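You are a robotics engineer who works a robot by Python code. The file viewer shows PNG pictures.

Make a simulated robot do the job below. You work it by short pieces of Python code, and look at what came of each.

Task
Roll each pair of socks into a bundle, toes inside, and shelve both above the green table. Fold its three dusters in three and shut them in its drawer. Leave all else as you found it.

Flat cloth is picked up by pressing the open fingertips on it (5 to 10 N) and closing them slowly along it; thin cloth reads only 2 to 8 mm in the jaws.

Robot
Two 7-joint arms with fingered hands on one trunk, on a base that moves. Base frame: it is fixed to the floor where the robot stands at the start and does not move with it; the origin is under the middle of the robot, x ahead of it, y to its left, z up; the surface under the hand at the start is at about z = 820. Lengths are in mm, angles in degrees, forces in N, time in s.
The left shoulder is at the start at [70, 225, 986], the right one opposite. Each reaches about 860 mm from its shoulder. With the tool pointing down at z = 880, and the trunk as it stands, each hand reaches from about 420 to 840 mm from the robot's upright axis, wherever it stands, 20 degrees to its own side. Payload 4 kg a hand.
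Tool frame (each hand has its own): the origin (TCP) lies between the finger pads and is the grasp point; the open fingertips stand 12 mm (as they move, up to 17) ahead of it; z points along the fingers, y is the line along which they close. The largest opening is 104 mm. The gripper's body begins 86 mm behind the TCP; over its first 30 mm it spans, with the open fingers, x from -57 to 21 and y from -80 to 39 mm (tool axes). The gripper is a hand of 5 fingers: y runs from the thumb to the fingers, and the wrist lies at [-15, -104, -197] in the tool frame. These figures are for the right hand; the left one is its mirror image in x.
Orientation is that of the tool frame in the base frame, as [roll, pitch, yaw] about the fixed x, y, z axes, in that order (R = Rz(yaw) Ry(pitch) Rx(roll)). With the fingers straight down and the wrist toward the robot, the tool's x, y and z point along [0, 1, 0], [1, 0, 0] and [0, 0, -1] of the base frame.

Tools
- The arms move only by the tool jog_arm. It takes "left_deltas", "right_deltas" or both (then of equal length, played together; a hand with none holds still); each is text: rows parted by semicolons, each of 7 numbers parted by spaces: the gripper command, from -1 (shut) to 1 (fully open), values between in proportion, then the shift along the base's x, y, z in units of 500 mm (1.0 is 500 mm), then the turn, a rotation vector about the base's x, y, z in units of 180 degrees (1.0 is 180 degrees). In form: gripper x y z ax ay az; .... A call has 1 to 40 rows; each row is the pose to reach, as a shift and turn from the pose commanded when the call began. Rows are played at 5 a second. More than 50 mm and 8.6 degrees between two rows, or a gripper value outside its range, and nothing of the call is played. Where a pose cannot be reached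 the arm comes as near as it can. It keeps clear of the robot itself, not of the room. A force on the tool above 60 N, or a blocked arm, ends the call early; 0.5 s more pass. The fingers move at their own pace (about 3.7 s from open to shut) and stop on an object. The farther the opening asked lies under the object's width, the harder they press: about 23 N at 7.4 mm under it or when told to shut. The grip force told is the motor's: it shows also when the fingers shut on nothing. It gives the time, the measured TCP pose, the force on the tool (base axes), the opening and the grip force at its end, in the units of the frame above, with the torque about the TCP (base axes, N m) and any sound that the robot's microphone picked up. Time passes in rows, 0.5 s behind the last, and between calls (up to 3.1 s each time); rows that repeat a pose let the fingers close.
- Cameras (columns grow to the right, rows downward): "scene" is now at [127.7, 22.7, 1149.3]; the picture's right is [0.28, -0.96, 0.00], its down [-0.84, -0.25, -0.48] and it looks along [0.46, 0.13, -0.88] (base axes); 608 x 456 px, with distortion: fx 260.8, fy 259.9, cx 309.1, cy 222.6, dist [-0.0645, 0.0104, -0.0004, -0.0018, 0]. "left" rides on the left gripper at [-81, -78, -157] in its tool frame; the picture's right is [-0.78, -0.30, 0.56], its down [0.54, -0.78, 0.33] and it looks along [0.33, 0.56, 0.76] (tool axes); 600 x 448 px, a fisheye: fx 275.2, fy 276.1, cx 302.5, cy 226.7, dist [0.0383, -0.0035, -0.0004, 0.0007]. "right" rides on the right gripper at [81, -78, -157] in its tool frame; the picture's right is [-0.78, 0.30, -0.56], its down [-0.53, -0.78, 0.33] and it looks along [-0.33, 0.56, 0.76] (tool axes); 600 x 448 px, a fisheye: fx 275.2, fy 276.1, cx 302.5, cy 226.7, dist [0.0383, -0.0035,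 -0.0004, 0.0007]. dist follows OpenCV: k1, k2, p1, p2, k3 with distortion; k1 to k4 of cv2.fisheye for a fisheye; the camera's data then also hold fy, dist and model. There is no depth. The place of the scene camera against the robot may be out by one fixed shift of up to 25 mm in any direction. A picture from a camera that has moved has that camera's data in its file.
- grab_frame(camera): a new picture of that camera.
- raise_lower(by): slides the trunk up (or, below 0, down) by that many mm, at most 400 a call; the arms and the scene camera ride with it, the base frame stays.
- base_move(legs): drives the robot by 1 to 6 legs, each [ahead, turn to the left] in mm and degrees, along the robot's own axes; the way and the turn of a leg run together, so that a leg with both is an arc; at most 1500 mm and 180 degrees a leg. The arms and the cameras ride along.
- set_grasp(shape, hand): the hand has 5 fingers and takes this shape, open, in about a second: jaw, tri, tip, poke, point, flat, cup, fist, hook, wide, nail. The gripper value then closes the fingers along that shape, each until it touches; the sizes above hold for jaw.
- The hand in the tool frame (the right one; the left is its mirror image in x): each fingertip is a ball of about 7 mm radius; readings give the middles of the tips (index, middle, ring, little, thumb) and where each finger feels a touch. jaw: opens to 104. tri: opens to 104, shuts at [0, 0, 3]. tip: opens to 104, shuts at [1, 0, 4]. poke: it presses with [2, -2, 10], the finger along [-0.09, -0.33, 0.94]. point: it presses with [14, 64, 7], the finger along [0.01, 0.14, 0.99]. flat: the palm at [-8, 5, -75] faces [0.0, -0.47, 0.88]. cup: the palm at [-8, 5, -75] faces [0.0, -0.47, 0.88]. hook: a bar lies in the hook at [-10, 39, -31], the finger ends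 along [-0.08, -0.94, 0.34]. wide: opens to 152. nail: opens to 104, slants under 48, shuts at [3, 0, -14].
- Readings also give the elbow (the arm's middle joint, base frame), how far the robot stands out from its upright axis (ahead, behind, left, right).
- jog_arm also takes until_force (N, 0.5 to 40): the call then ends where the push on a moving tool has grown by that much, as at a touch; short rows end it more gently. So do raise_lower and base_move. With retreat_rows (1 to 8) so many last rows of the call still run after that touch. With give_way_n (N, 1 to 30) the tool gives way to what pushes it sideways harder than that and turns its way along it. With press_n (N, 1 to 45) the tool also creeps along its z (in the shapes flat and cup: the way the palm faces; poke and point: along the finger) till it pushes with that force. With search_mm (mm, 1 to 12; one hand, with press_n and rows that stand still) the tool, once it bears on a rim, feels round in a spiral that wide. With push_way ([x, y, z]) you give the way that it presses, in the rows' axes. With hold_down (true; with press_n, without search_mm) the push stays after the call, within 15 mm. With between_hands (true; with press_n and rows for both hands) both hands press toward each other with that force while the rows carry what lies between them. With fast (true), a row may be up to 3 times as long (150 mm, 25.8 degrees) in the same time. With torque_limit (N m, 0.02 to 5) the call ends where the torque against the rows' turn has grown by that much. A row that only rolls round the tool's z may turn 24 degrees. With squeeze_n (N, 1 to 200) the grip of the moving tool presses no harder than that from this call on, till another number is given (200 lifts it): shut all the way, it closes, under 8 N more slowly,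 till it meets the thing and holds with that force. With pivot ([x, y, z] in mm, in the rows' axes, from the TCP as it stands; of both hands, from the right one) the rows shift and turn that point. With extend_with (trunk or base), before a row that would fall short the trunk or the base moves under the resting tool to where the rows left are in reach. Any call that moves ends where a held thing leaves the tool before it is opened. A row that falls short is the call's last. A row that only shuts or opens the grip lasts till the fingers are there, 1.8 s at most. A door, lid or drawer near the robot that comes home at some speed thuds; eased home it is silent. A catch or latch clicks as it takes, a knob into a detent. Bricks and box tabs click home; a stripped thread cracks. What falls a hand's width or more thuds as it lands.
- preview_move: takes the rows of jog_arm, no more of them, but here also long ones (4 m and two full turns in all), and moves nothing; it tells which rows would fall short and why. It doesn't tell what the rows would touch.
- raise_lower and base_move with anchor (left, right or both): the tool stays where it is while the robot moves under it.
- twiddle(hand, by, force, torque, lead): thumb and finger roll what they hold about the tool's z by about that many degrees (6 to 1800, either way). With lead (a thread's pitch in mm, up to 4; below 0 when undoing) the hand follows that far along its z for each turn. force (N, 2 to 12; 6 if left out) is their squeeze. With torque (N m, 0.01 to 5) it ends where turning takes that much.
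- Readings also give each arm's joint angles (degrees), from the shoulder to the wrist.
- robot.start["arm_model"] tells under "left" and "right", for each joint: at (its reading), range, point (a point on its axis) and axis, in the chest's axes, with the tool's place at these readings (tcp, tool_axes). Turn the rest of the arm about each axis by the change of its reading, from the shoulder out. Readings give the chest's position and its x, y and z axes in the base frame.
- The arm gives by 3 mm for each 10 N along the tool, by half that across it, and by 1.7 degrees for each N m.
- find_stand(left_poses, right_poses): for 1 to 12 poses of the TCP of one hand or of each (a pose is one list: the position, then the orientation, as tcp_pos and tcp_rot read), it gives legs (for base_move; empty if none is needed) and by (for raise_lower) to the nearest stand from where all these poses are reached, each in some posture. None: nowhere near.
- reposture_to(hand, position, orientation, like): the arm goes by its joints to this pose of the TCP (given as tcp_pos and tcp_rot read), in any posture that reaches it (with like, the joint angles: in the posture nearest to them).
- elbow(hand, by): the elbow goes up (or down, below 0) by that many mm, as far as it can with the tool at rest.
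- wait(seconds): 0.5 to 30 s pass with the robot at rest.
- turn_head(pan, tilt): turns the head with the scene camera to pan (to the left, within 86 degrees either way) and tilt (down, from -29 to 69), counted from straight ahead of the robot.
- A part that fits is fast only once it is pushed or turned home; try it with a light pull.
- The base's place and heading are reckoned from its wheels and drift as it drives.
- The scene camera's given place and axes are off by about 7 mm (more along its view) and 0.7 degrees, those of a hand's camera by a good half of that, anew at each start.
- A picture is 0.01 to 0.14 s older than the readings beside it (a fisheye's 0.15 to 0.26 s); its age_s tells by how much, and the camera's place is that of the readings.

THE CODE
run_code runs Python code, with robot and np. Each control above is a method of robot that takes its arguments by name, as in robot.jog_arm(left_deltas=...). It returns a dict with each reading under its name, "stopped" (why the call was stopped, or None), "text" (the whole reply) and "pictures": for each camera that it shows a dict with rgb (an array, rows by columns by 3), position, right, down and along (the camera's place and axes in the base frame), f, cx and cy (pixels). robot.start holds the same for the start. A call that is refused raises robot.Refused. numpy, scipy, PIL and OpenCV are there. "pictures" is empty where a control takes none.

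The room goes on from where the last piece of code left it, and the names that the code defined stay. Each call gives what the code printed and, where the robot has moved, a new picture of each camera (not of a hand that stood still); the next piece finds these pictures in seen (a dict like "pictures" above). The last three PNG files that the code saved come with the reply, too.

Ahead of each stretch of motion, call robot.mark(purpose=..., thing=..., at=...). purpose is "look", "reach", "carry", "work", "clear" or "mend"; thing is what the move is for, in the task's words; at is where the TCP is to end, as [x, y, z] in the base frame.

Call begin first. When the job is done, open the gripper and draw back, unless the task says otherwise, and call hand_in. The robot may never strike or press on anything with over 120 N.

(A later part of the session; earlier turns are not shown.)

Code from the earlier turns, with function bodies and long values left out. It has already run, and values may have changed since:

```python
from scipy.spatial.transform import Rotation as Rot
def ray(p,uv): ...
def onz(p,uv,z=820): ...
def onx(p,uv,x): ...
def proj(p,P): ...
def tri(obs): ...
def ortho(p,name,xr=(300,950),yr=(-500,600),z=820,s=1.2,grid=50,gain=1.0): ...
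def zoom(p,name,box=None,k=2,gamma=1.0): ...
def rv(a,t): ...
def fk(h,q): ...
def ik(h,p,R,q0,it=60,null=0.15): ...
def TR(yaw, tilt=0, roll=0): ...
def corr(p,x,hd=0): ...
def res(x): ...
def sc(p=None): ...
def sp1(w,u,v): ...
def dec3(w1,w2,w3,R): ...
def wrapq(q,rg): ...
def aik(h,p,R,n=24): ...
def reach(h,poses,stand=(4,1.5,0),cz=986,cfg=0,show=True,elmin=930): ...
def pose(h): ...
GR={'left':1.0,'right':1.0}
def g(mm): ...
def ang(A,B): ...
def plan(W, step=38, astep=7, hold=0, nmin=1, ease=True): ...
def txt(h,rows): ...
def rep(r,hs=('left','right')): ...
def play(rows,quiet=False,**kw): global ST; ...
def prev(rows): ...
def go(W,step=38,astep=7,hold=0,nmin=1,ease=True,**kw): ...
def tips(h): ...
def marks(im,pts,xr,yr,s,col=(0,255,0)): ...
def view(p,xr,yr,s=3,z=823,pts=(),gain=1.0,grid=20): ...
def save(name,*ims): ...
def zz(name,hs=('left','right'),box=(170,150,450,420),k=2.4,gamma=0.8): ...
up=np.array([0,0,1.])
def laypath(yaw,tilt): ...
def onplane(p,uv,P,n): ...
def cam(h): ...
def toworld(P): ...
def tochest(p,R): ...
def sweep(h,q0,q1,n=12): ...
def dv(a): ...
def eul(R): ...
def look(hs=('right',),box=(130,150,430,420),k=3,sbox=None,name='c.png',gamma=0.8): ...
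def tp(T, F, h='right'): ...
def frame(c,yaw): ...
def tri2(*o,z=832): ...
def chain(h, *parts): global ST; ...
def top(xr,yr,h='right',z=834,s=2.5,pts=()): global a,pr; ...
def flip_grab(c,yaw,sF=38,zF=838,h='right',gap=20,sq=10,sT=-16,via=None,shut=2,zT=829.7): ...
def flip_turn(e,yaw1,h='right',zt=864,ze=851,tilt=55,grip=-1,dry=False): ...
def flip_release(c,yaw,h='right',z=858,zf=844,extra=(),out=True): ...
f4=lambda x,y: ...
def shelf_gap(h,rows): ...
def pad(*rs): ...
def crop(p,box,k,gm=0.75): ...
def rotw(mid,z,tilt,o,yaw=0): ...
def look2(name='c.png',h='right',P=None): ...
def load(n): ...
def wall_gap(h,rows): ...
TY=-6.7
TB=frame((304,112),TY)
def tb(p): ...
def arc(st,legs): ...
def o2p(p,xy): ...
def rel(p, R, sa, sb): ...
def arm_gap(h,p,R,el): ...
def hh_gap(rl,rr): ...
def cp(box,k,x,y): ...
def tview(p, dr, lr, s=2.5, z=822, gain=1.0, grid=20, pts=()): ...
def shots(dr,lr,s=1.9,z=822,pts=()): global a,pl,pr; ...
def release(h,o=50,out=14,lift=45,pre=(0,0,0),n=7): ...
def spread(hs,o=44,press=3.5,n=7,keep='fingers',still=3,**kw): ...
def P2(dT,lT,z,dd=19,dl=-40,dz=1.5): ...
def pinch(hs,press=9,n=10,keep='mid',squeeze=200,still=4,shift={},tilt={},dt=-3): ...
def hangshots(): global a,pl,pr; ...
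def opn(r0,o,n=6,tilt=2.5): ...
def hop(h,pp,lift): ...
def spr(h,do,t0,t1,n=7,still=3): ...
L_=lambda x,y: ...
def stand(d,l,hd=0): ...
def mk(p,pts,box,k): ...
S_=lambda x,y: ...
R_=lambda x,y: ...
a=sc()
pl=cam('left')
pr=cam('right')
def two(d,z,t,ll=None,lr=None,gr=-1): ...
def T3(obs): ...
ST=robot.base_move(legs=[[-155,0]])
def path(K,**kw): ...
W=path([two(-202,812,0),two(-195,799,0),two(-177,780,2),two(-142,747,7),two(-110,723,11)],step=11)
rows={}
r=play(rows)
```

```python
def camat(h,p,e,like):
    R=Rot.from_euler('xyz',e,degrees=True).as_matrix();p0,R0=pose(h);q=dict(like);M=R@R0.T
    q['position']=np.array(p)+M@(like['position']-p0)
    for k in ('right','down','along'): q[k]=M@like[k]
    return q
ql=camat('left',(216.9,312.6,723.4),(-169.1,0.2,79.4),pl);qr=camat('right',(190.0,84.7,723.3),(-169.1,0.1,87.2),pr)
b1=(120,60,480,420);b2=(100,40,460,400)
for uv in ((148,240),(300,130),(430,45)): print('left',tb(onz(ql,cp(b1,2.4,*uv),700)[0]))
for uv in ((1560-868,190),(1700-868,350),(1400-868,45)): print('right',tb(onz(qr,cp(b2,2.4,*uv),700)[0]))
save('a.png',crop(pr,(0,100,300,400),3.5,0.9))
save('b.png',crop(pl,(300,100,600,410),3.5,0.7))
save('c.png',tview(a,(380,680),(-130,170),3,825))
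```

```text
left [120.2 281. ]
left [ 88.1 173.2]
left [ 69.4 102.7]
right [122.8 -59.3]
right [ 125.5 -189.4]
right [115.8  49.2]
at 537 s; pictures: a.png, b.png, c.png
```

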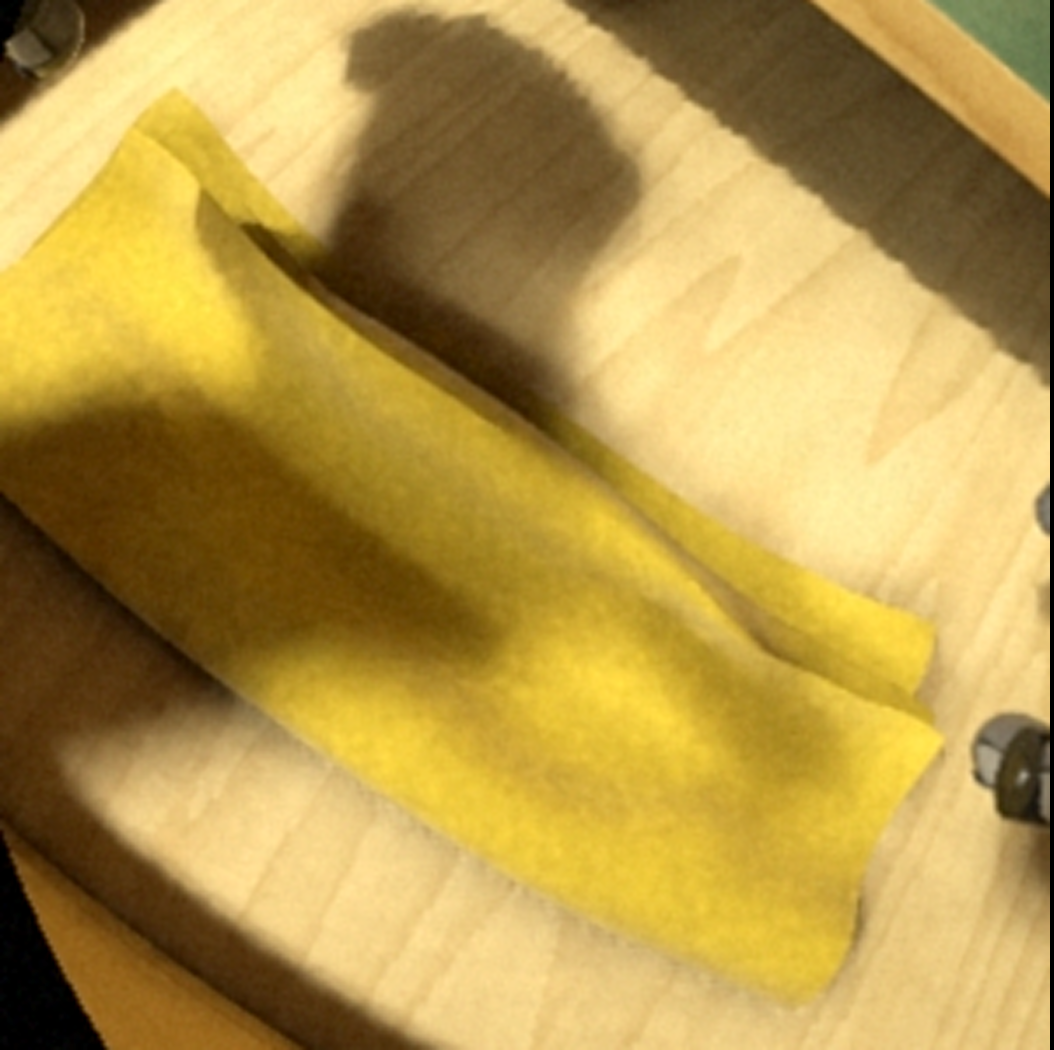

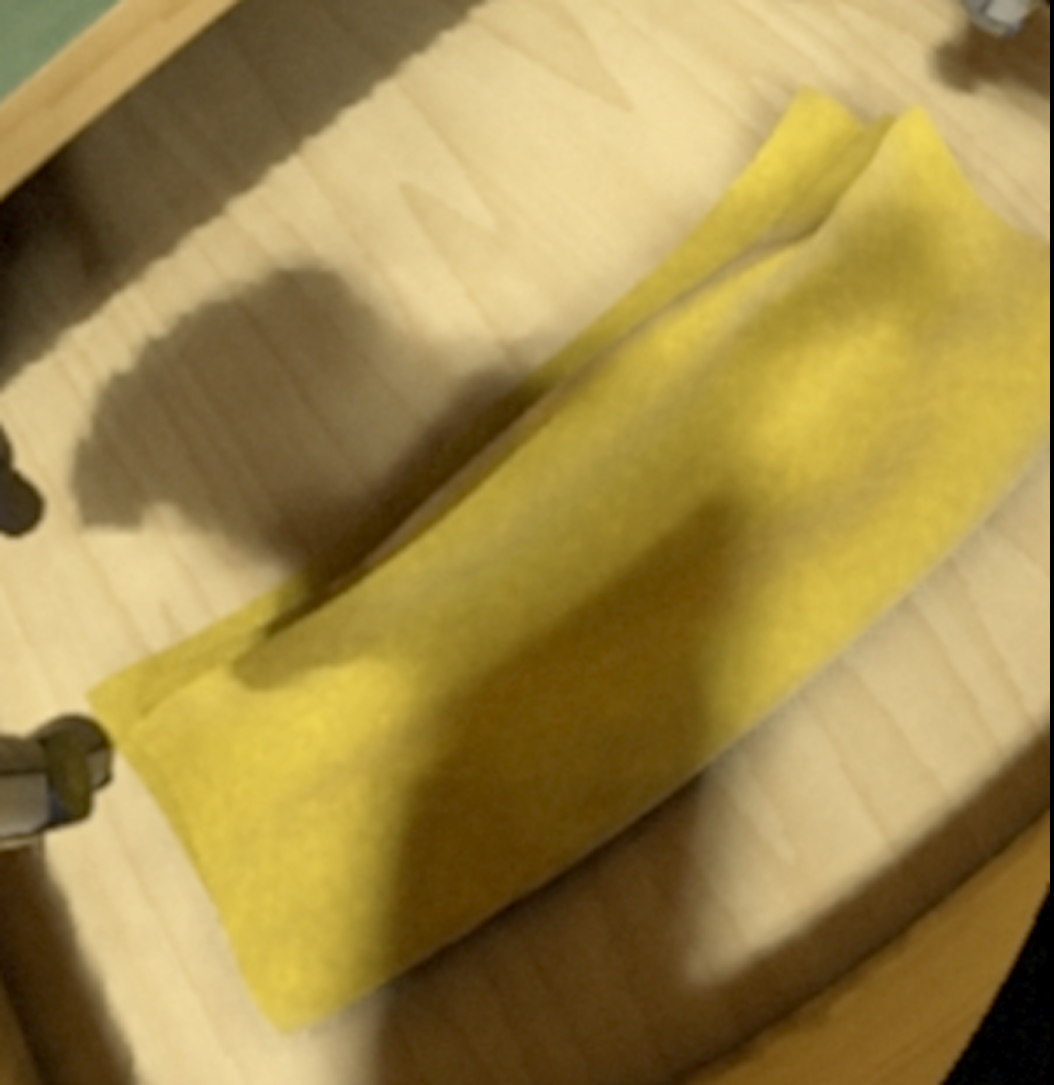

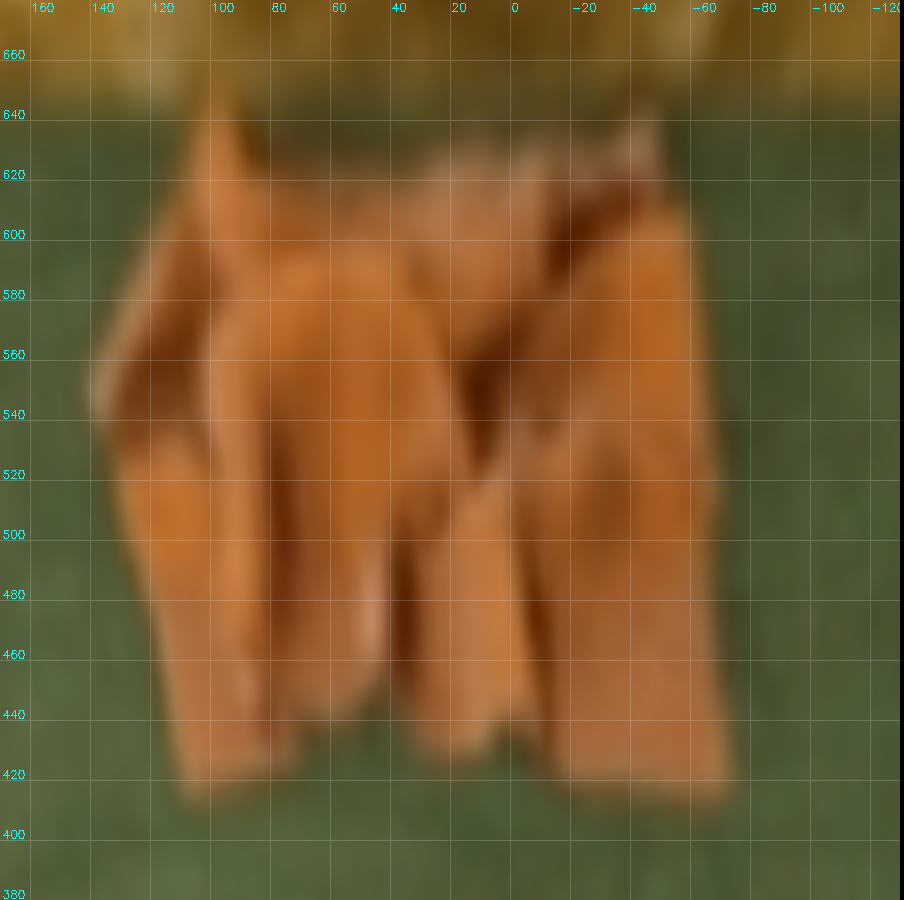

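```python
S={'left':(-152,190,TY-4),'right':(-143,-38,TY+4)}
W=plan({h:[(TB(d+18,762,l),TR(y,2),g(20)),(TB(d+2,738,l),TR(y,3),g(14)),(TB(d,723,l),TR(y,3),g(14))] for h,(d,l,y) in S.items()},step=14)
print(hh_gap(W['left'],W['right']));r=prev(W)
robot.mark(purpose='reach',thing='yellow duster',at=W['left'][-1][0].tolist())
r=play(W)
if not r['stopped']:
    rows={}
    for h,(d,l,y) in S.items():
        p,R=pose(h);rows[h]=[(p,R,GR[h])]*4+[(p+dv(TY)*s,TR(y,3-s/9),GR[h]) for s in (4,11,19,27,35)]
    robot.mark(purpose='work',thing='yellow duster',at=rows['left'][-1][0].tolist())
    r=play(rows,press_n=4)
for h in S: print(h,tb(pose(h)[0]),tips(h)[[0,1,4],2].round(1))
shots((-260,100),(-100,300),1.5,706)
```

```text
25
9 rows: every row is in reach
left fingertips at the last pose, as now bent (base frame): [[200.0, 307.0, 718.0], [203.0, 324.0, 718.0], [206.0, 340.0, 722.0], [212.0, 354.0, 733.0], [147.0, 323.0, 722.0]]
right fingertips at the last pose, as now bent (base frame): [[184.0, 96.0, 718.0], [183.0, 79.0, 718.0], [183.0, 62.0, 722.0], [185.0, 47.0, 734.0], [130.0, 91.0, 722.0]]
t 538.8 stopped: None
  left [174.6, 318.1, 722.2] [-176.7, 0.3, 79.4] F [-0.2, 2.6, 0.5] open 14.4 gf 0.0 q [  7.  38. -35. 109.  14. -63.  40.]
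  right [157.2, 90.7, 722.8] [-177.1, 0.0, 87.3] F [0.6, -0.2, 1.0] open 14.1 gf 0.1 q [ 41.  22. -82.  98.  11. -75.  76.]
  > left joints allow a turn about the tool's z of: [210.0, -100.0]
  > right joints allow a turn about the tool's z of: [130.0, -60.0]
t 541.3 stopped: None
  left [208.5, 313.1, 719.1] [178.8, -0.2, 79.2] F [-1.4, 1.4, 5.2] open 12.2 gf 0.1 q [  9.  36. -35. 104.  11. -58.  39.]
  right [191.1, 87.5, 718.9] [179.3, 0.1, 87.5] F [-2.7, 0.9, 3.4] open 14.1 gf 0.0 q [ 42.  20. -81.  92.   8. -70.  76.]
  > left joints allow a turn about the tool's z of: [210.0, -120.0]
  > right joints allow a turn about the tool's z of: [90.0, -60.0]
left [-118.3  188.6] [715.8 715.8 714.7]
right [-109.3  -37.5] [715.2 715.1 716.4]
at 541 s; pictures: scene, right, left, a.png, b.png, c.png
```

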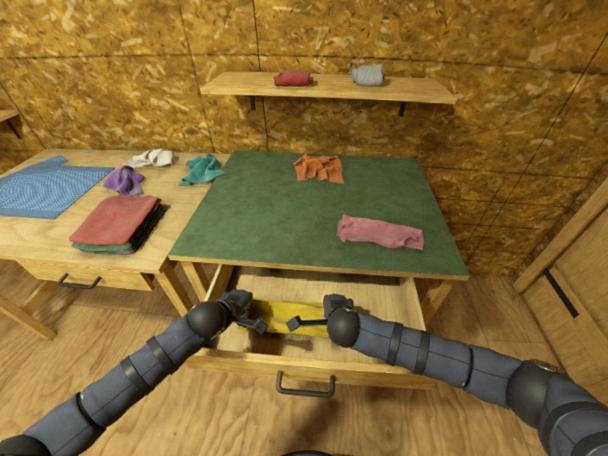

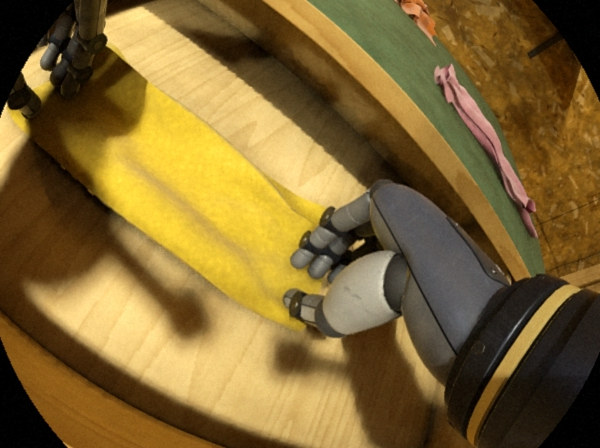

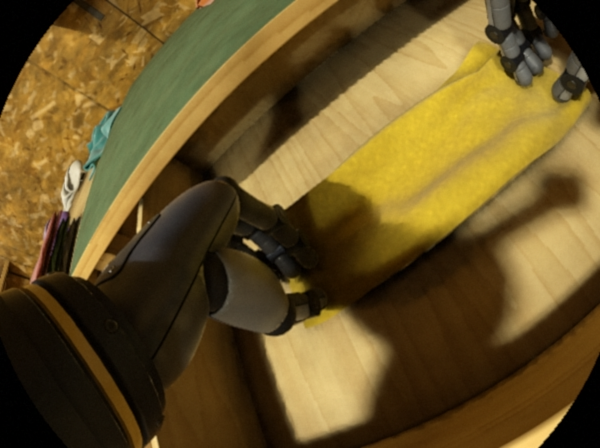

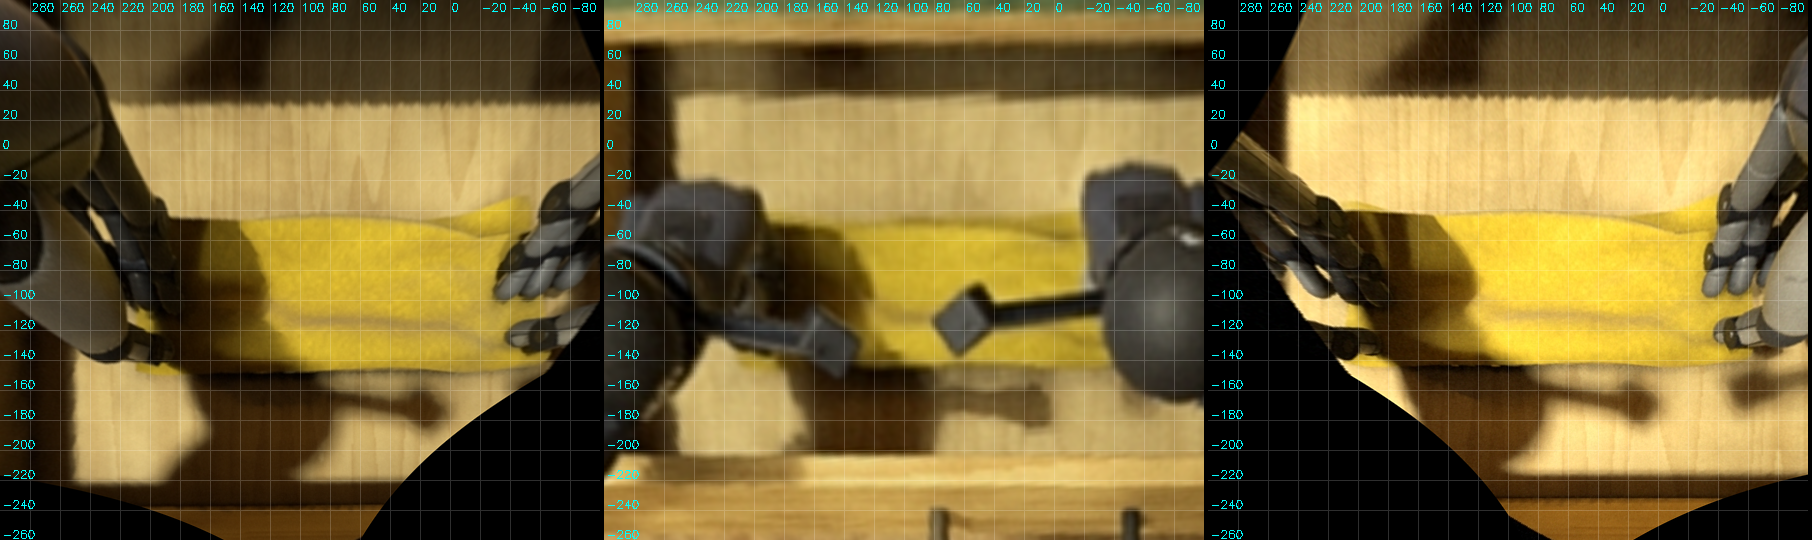

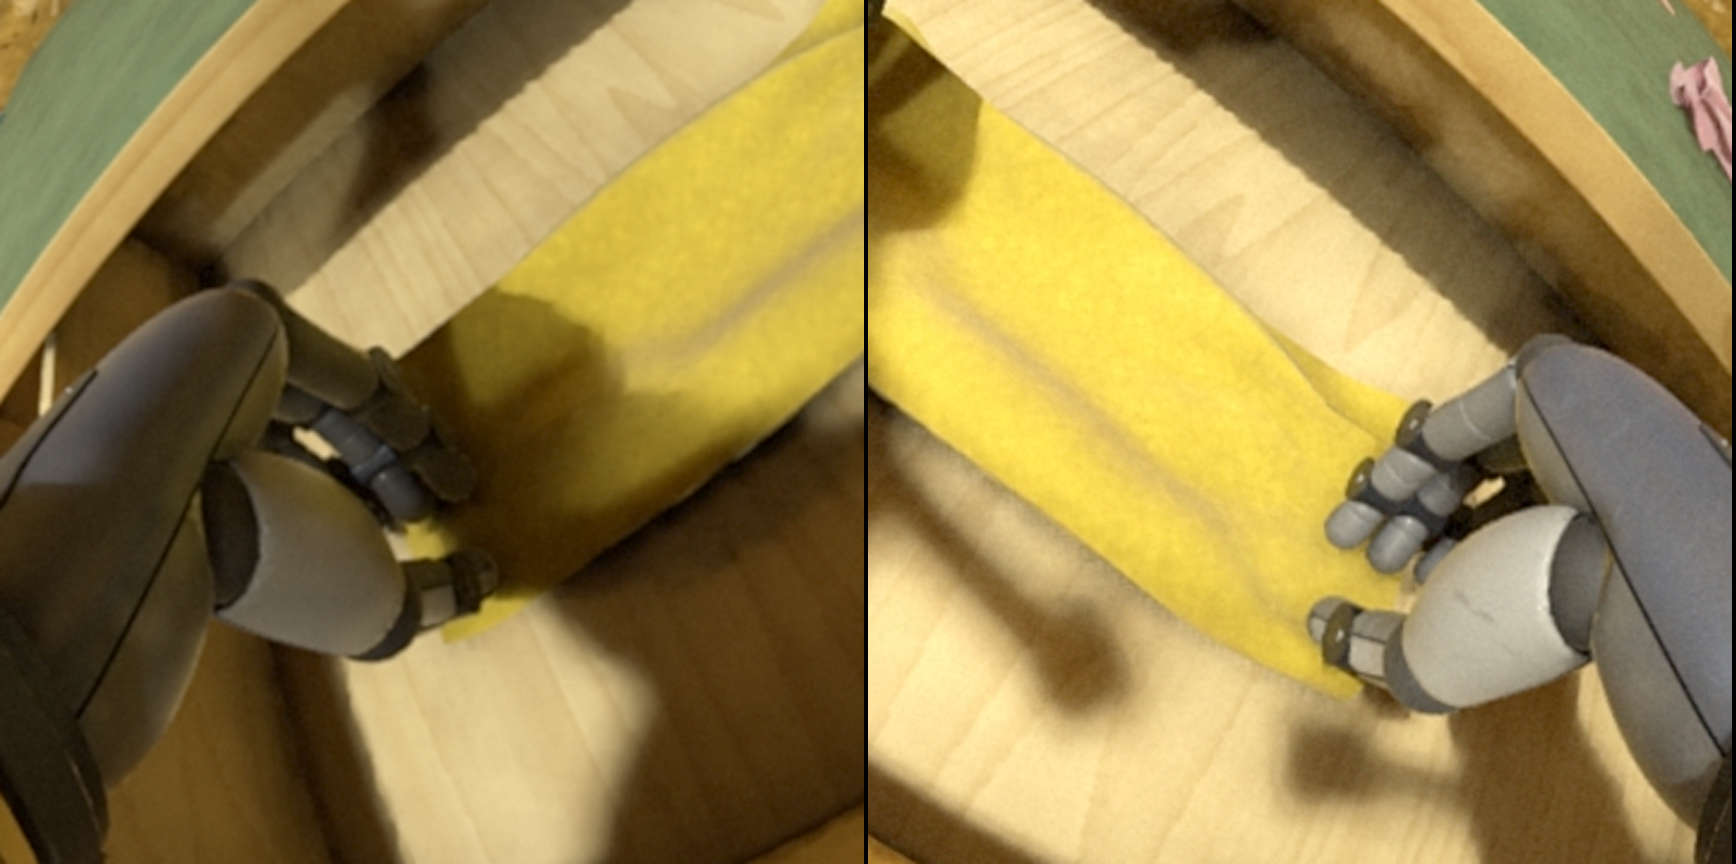

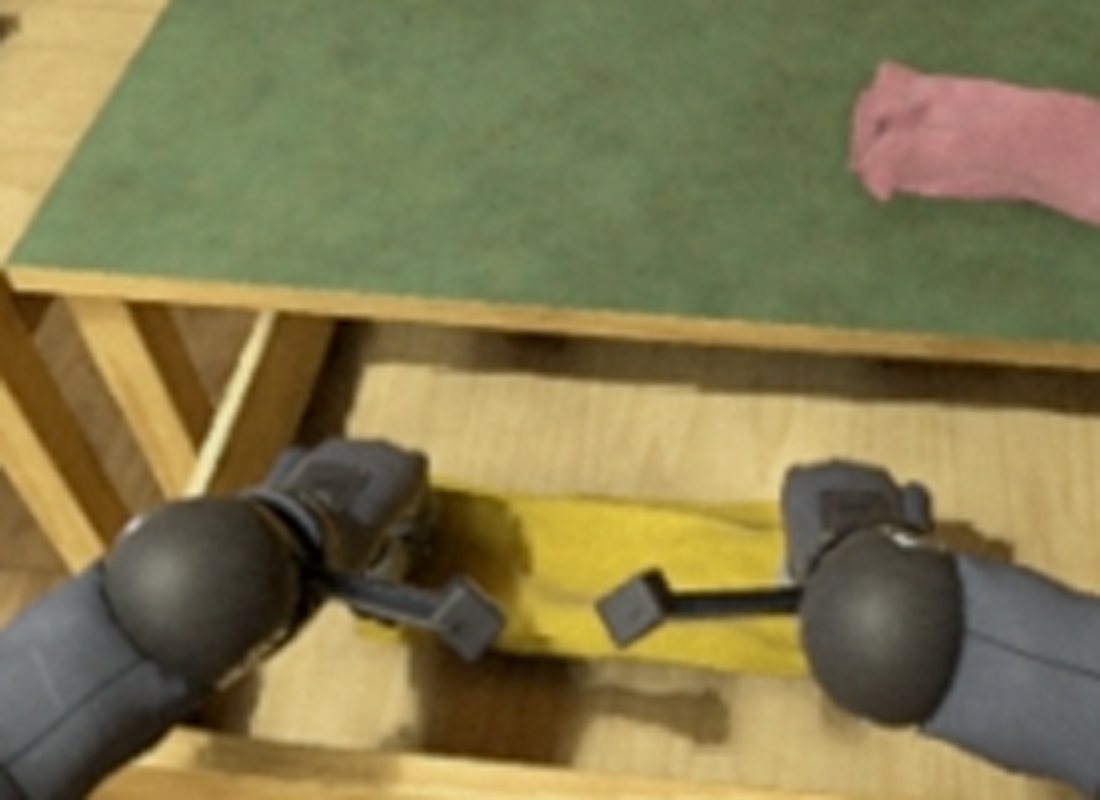

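```python
rows={}
for h,d1,y in (('left',-47,TY-4),('right',-43,TY+4)):
    p,R=pose(h);D=d1-tb(p)[0];t0=-1
    rows[h]=[(p+dv(TY)*D*s,TR(y,t0-7*s),GR[h]) for s in (0.05,0.17,0.32,0.48,0.64,0.79,0.92,1.0)]
robot.mark(purpose='work',thing='yellow duster',at=rows['left'][-1][0].tolist())
r=play(rows,press_n=4)
for h in S: print(h,tb(pose(h)[0]),tips(h)[[0,1,4],2].round(1))
if not r['stopped']:
    W={}
    for h,y in (('left',TY-4),('right',TY+4)):
        p,R=pose(h);W[h]=[(p+up*18-dv(TY)*2,R,g(16)),(p+up*50-dv(TY)*16,TR(y,-6),g(30)),(p+up*75-dv(TY)*26,TR(y,-4),g(40))]
    robot.mark(purpose='clear',thing='yellow duster',at=W['left'][-1][0].tolist())
    r=go(W,step=18)
shots((-260,130),(-100,300),1.5,706)
```

```text
t 543.4 stopped: None
  left [279.0, 305.6, 720.4] [172.3, 0.3, 79.4] F [-0.2, 0.3, 0.8] open 16.0 gf 0.1 q [ 16.  31. -35.  92.  10. -49.  36.]
  right [257.4, 80.0, 721.2] [171.7, -0.2, 87.2] F [-2.8, -0.3, 4.5] open 14.8 gf 0.1 q [ 44.  17. -79.  81.   2. -61.  76.]
  > left joints allow a turn about the tool's z of: [190.0, -180.0]
  > right joints allow a turn about the tool's z of: [80.0, -50.0]
left [-47.4 189.4] [718.8 718.8 714.7]
right [-42.5 -37.2] [719.4 719.3 716.6]
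t 545.0 stopped: None
  left [253.7, 308.2, 793.6] [175.8, -0.1, 79.4] F [0.2, 0.3, -1.9] open 40.3 gf 0.0 q [ 17.  36. -32. 107.  16. -66.  36.]
  right [231.9, 81.7, 793.3] [176.3, 0.3, 87.1] F [-0.1, 0.3, -1.2] open 38.0 gf 0.1 q [ 48.  21. -76.  96.  13. -75.  71.]
  > left joints allow a turn about the tool's z of: [210.0, -110.0]
  > right joints allow a turn about the tool's z of: [80.0, -180.0]
at 545 s; pictures: scene, right, left, a.png, b.png, c.png
```

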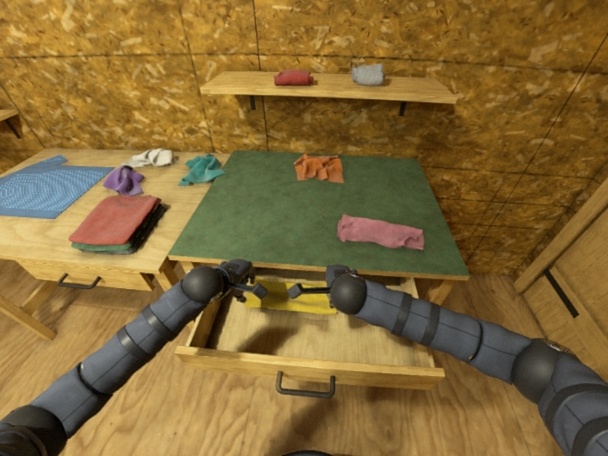

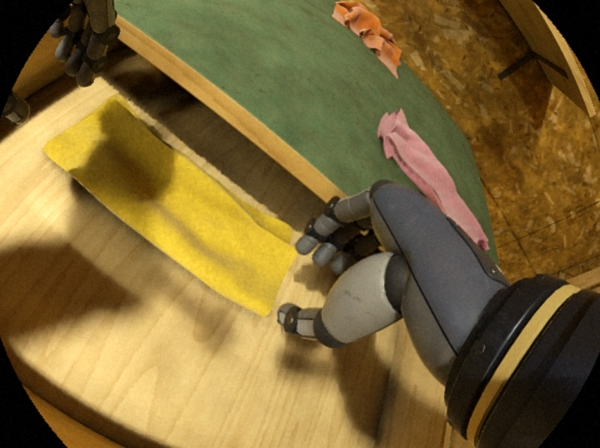

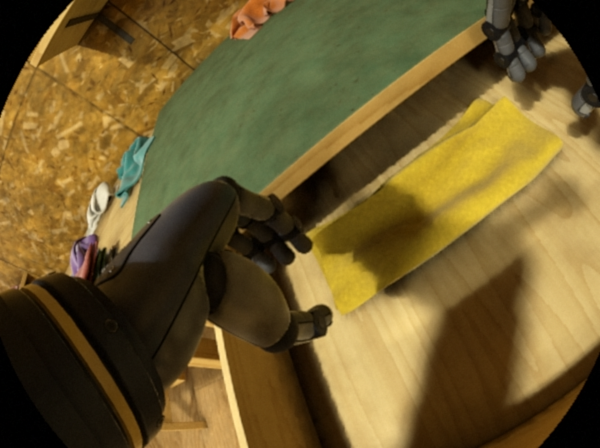

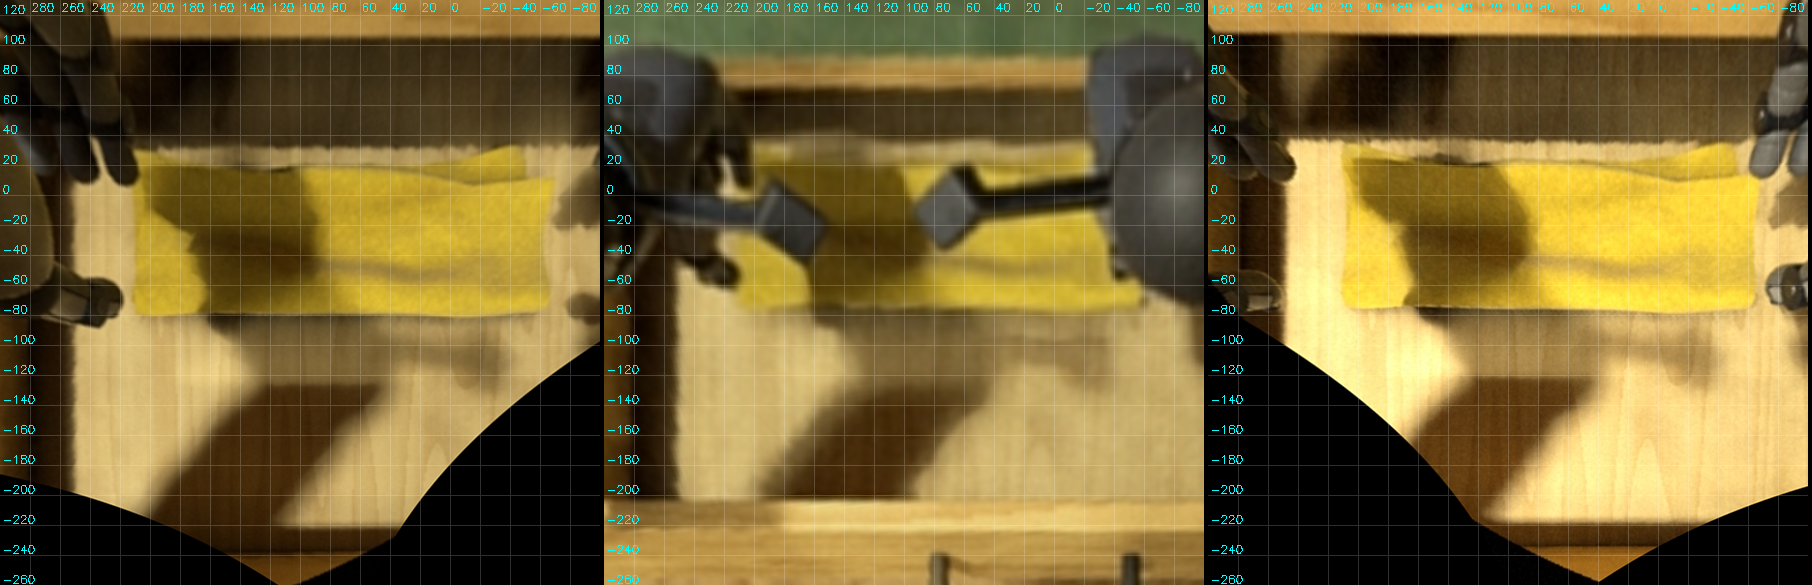

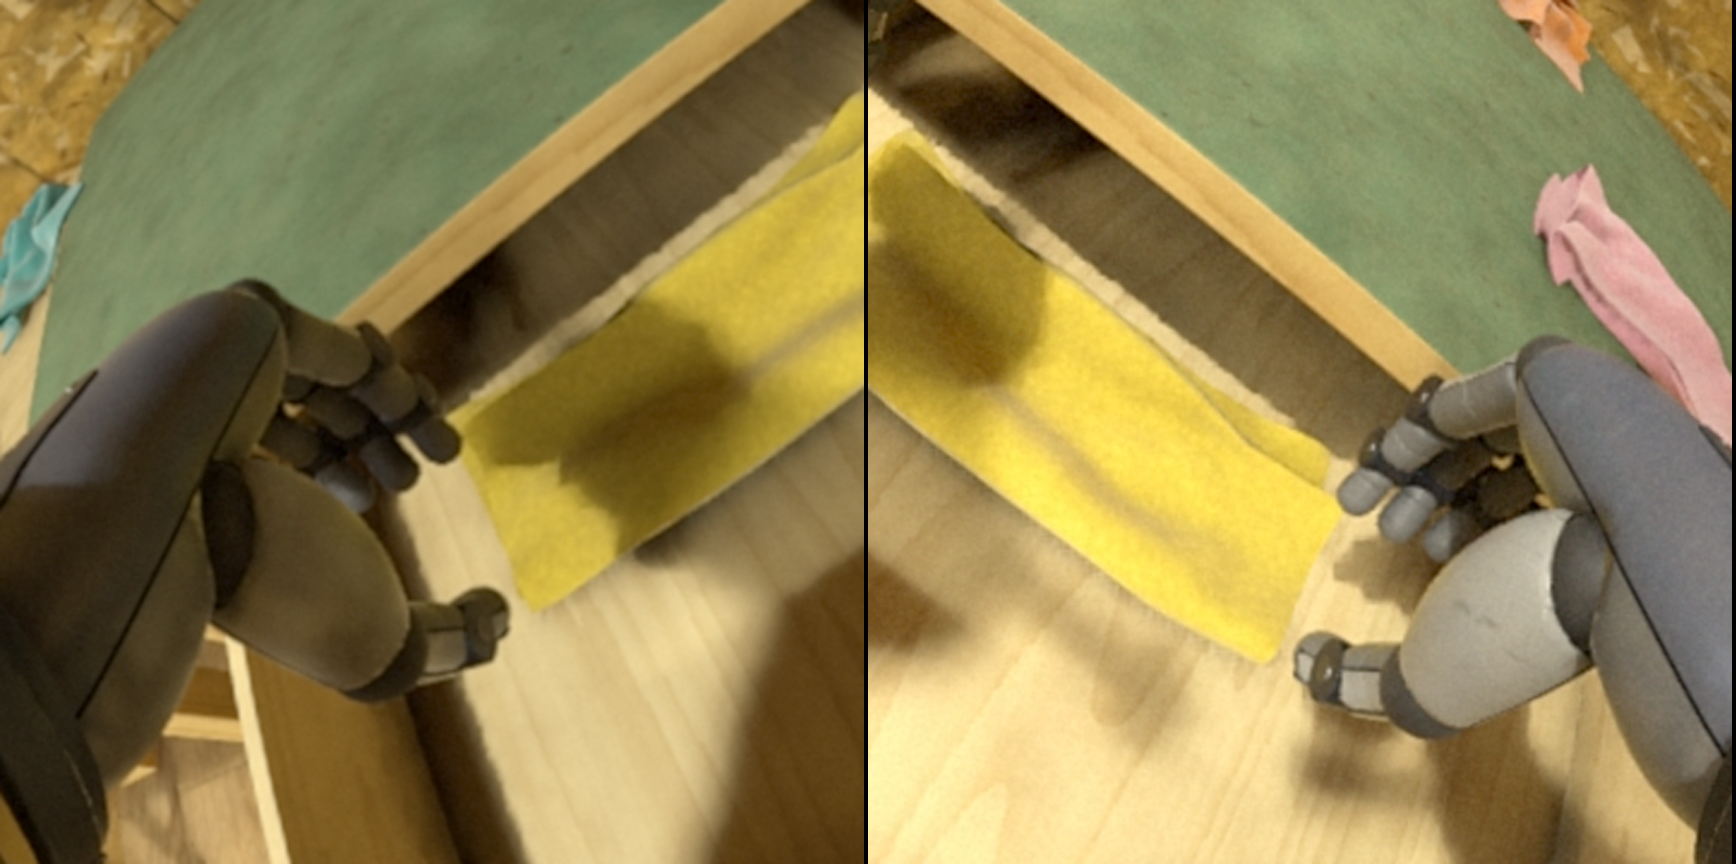

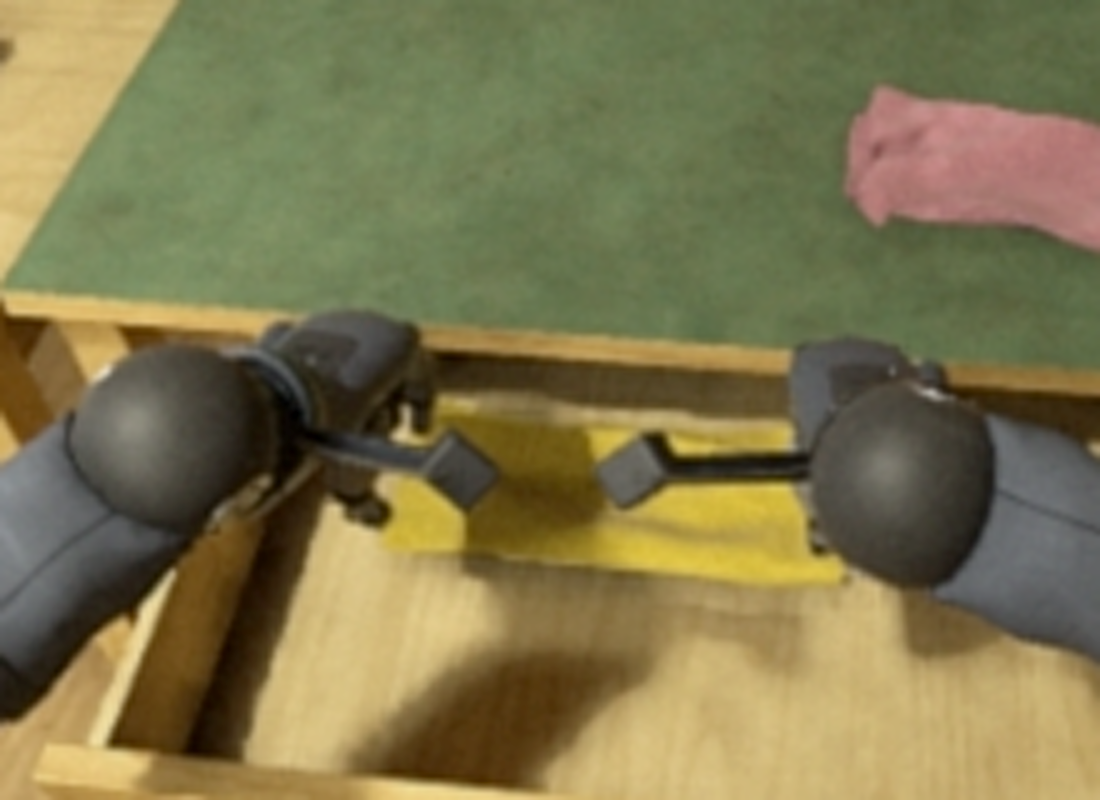

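```python
st0=np.array(ST['robot x, y, heading']);print(tb(np.r_[st0[:2],0]),tb(ST['chest position']))
for fw in (290,305,320):
    st1=arc(st0,[[fw,0]]);st1c=st1.copy();st1c[:2]-=dv(TY)[:2]*5
    for cz in (1200,1130):
        print(fw,cz,reach('left',[(TB(460,831,108),TR(TY+8,-2)),(TB(465,831,108),TR(TY+8,-1)),(TB(475,831,108),TR(TY+8,-1))],st1c,cz,show=False),reach('right',[(TB(460,831,-55),TR(TY+5,-2)),(TB(465,831,-55),TR(TY+5,-1)),(TB(475,831,-55),TR(TY+5,-1))],st1c,cz,show=False))
st1=arc(st0,[[310,0]])
HL=rel(TB(415,888,112),TR(TY+6,-2),st0,st1);HR=rel(TB(415,888,-140),TR(TY+8,-2),st0,st1)
W={}
for h,H in (('left',HL),('right',HR)):
    p,R=pose(h);dd=H[0]-p
    W[h]=[(p+up*62+dv(TY)*12+dv(TY+90)*(dd@dv(TY+90))*0.15,None,g(48)),(H[0]-dv(TY)*95-dv(TY+90)*(dd@dv(TY+90))*0.4,None,g(55)),(H[0],H[1],g(58))]
W=plan(W,step=32);print(hh_gap(W['left'],W['right']));r=prev(W)
print([(tb(q[0]).round().tolist(),round(q[0][2])) for q in W['right']])
```

```text
[-606.7  -22.9] [-611.5  -22.1]
290 1200 [21, -99, -99] [-99, -99, -99]
290 1130 [32, 29, 18] [16, -99, -99]
305 1200 [32, 28, 17] [13, -99, -99]
305 1130 [36, 34, 31] [23, 20, -99]
320 1200 [36, 34, 31] [23, 20, -99]
320 1130 [40, 38, 36] [28, 25, 22]
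25
10 rows: every row is in reach
left fingertips at the last pose, as now bent (base frame): [[449.0, 205.0, 885.0], [449.0, 222.0, 885.0], [449.0, 239.0, 889.0], [451.0, 253.0, 901.0], [394.0, 212.0, 884.0]]
right fingertips at the last pose, as now bent (base frame): [[419.0, -32.0, 885.0], [419.0, -49.0, 885.0], [419.0, -66.0, 889.0], [421.0, -81.0, 901.0], [364.0, -40.0, 884.0]]
[([-67.0, -40.0], 809), ([-63.0, -46.0], 835), ([-55.0, -55.0], 857), ([-38.0, -69.0], 873), ([-12.0, -86.0], 884), ([15.0, -102.0], 888), ([40.0, -115.0], 888), ([67.0, -126.0], 888), ([92.0, -136.0], 888), ([105.0, -140.0], 888)]
at 545 s; pictures: scene
```

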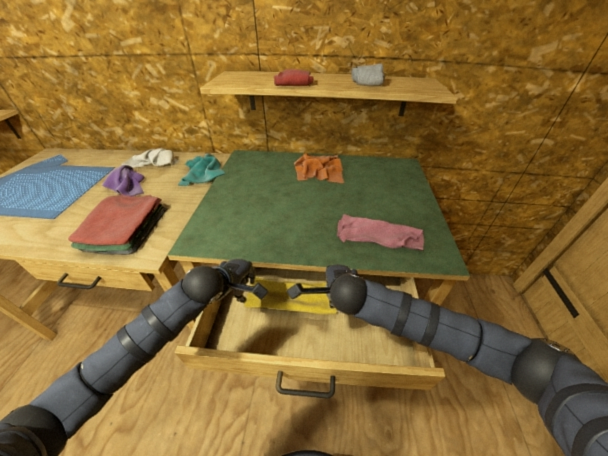

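```python
robot.mark(purpose='look',thing='drawer',at=pose('left')[0].tolist())
ST=robot.turn_head(pan=3,tilt=66)
st1=arc(st0,[[315,0]])
HL=rel(TB(420,888,112),TR(TY+6,-2),st0,st1);HR=rel(TB(420,888,-140),TR(TY+8,-2),st0,st1)
W={}
for h,H in (('left',HL),('right',HR)):
    p,R=pose(h);dd=H[0]-p
    W[h]=[(p+up*62+dv(TY)*12+dv(TY+90)*(dd@dv(TY+90))*0.15,None,g(48)),(H[0]-dv(TY)*95-dv(TY+90)*(dd@dv(TY+90))*0.4,None,g(55)),(H[0],H[1],g(58))]
W=plan(W,step=30)
robot.mark(purpose='reach',thing='orange duster',at=TB(420,888,112).tolist())
r=play(W)
a=sc();pl=cam('left');pr=cam('right')
zoom(a,'a.png',None,2,0.75)
save('b.png',*[tview(p,(50,270),(-360,-10),2.4,828) for p in (pl,pr)])
save('c.png',crop(pr,(130,100,480,440),3.2,0.9))
```

```text
t 548.9 stopped: None
  left [421.6, 210.7, 887.9] [178.0, 0.0, 89.1] F [-0.7, 0.9, 0.2] open 56.2 gf 0.0 q [ 51.  11. -36.  68.  13. -74.  35.]
  right [391.8, -39.6, 888.2] [177.9, -0.2, 91.3] F [-1.5, 1.4, -1.3] open 57.0 gf 0.0 q [ 64.  22. -65.  67.  41. -60.  36.]
  > left joints allow a turn about the tool's z of: [80.0, -70.0]
  > right joints allow a turn about the tool's z of: [80.0, -60.0]
at 549 s; pictures: scene, right, left, a.png, b.png, c.png
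```

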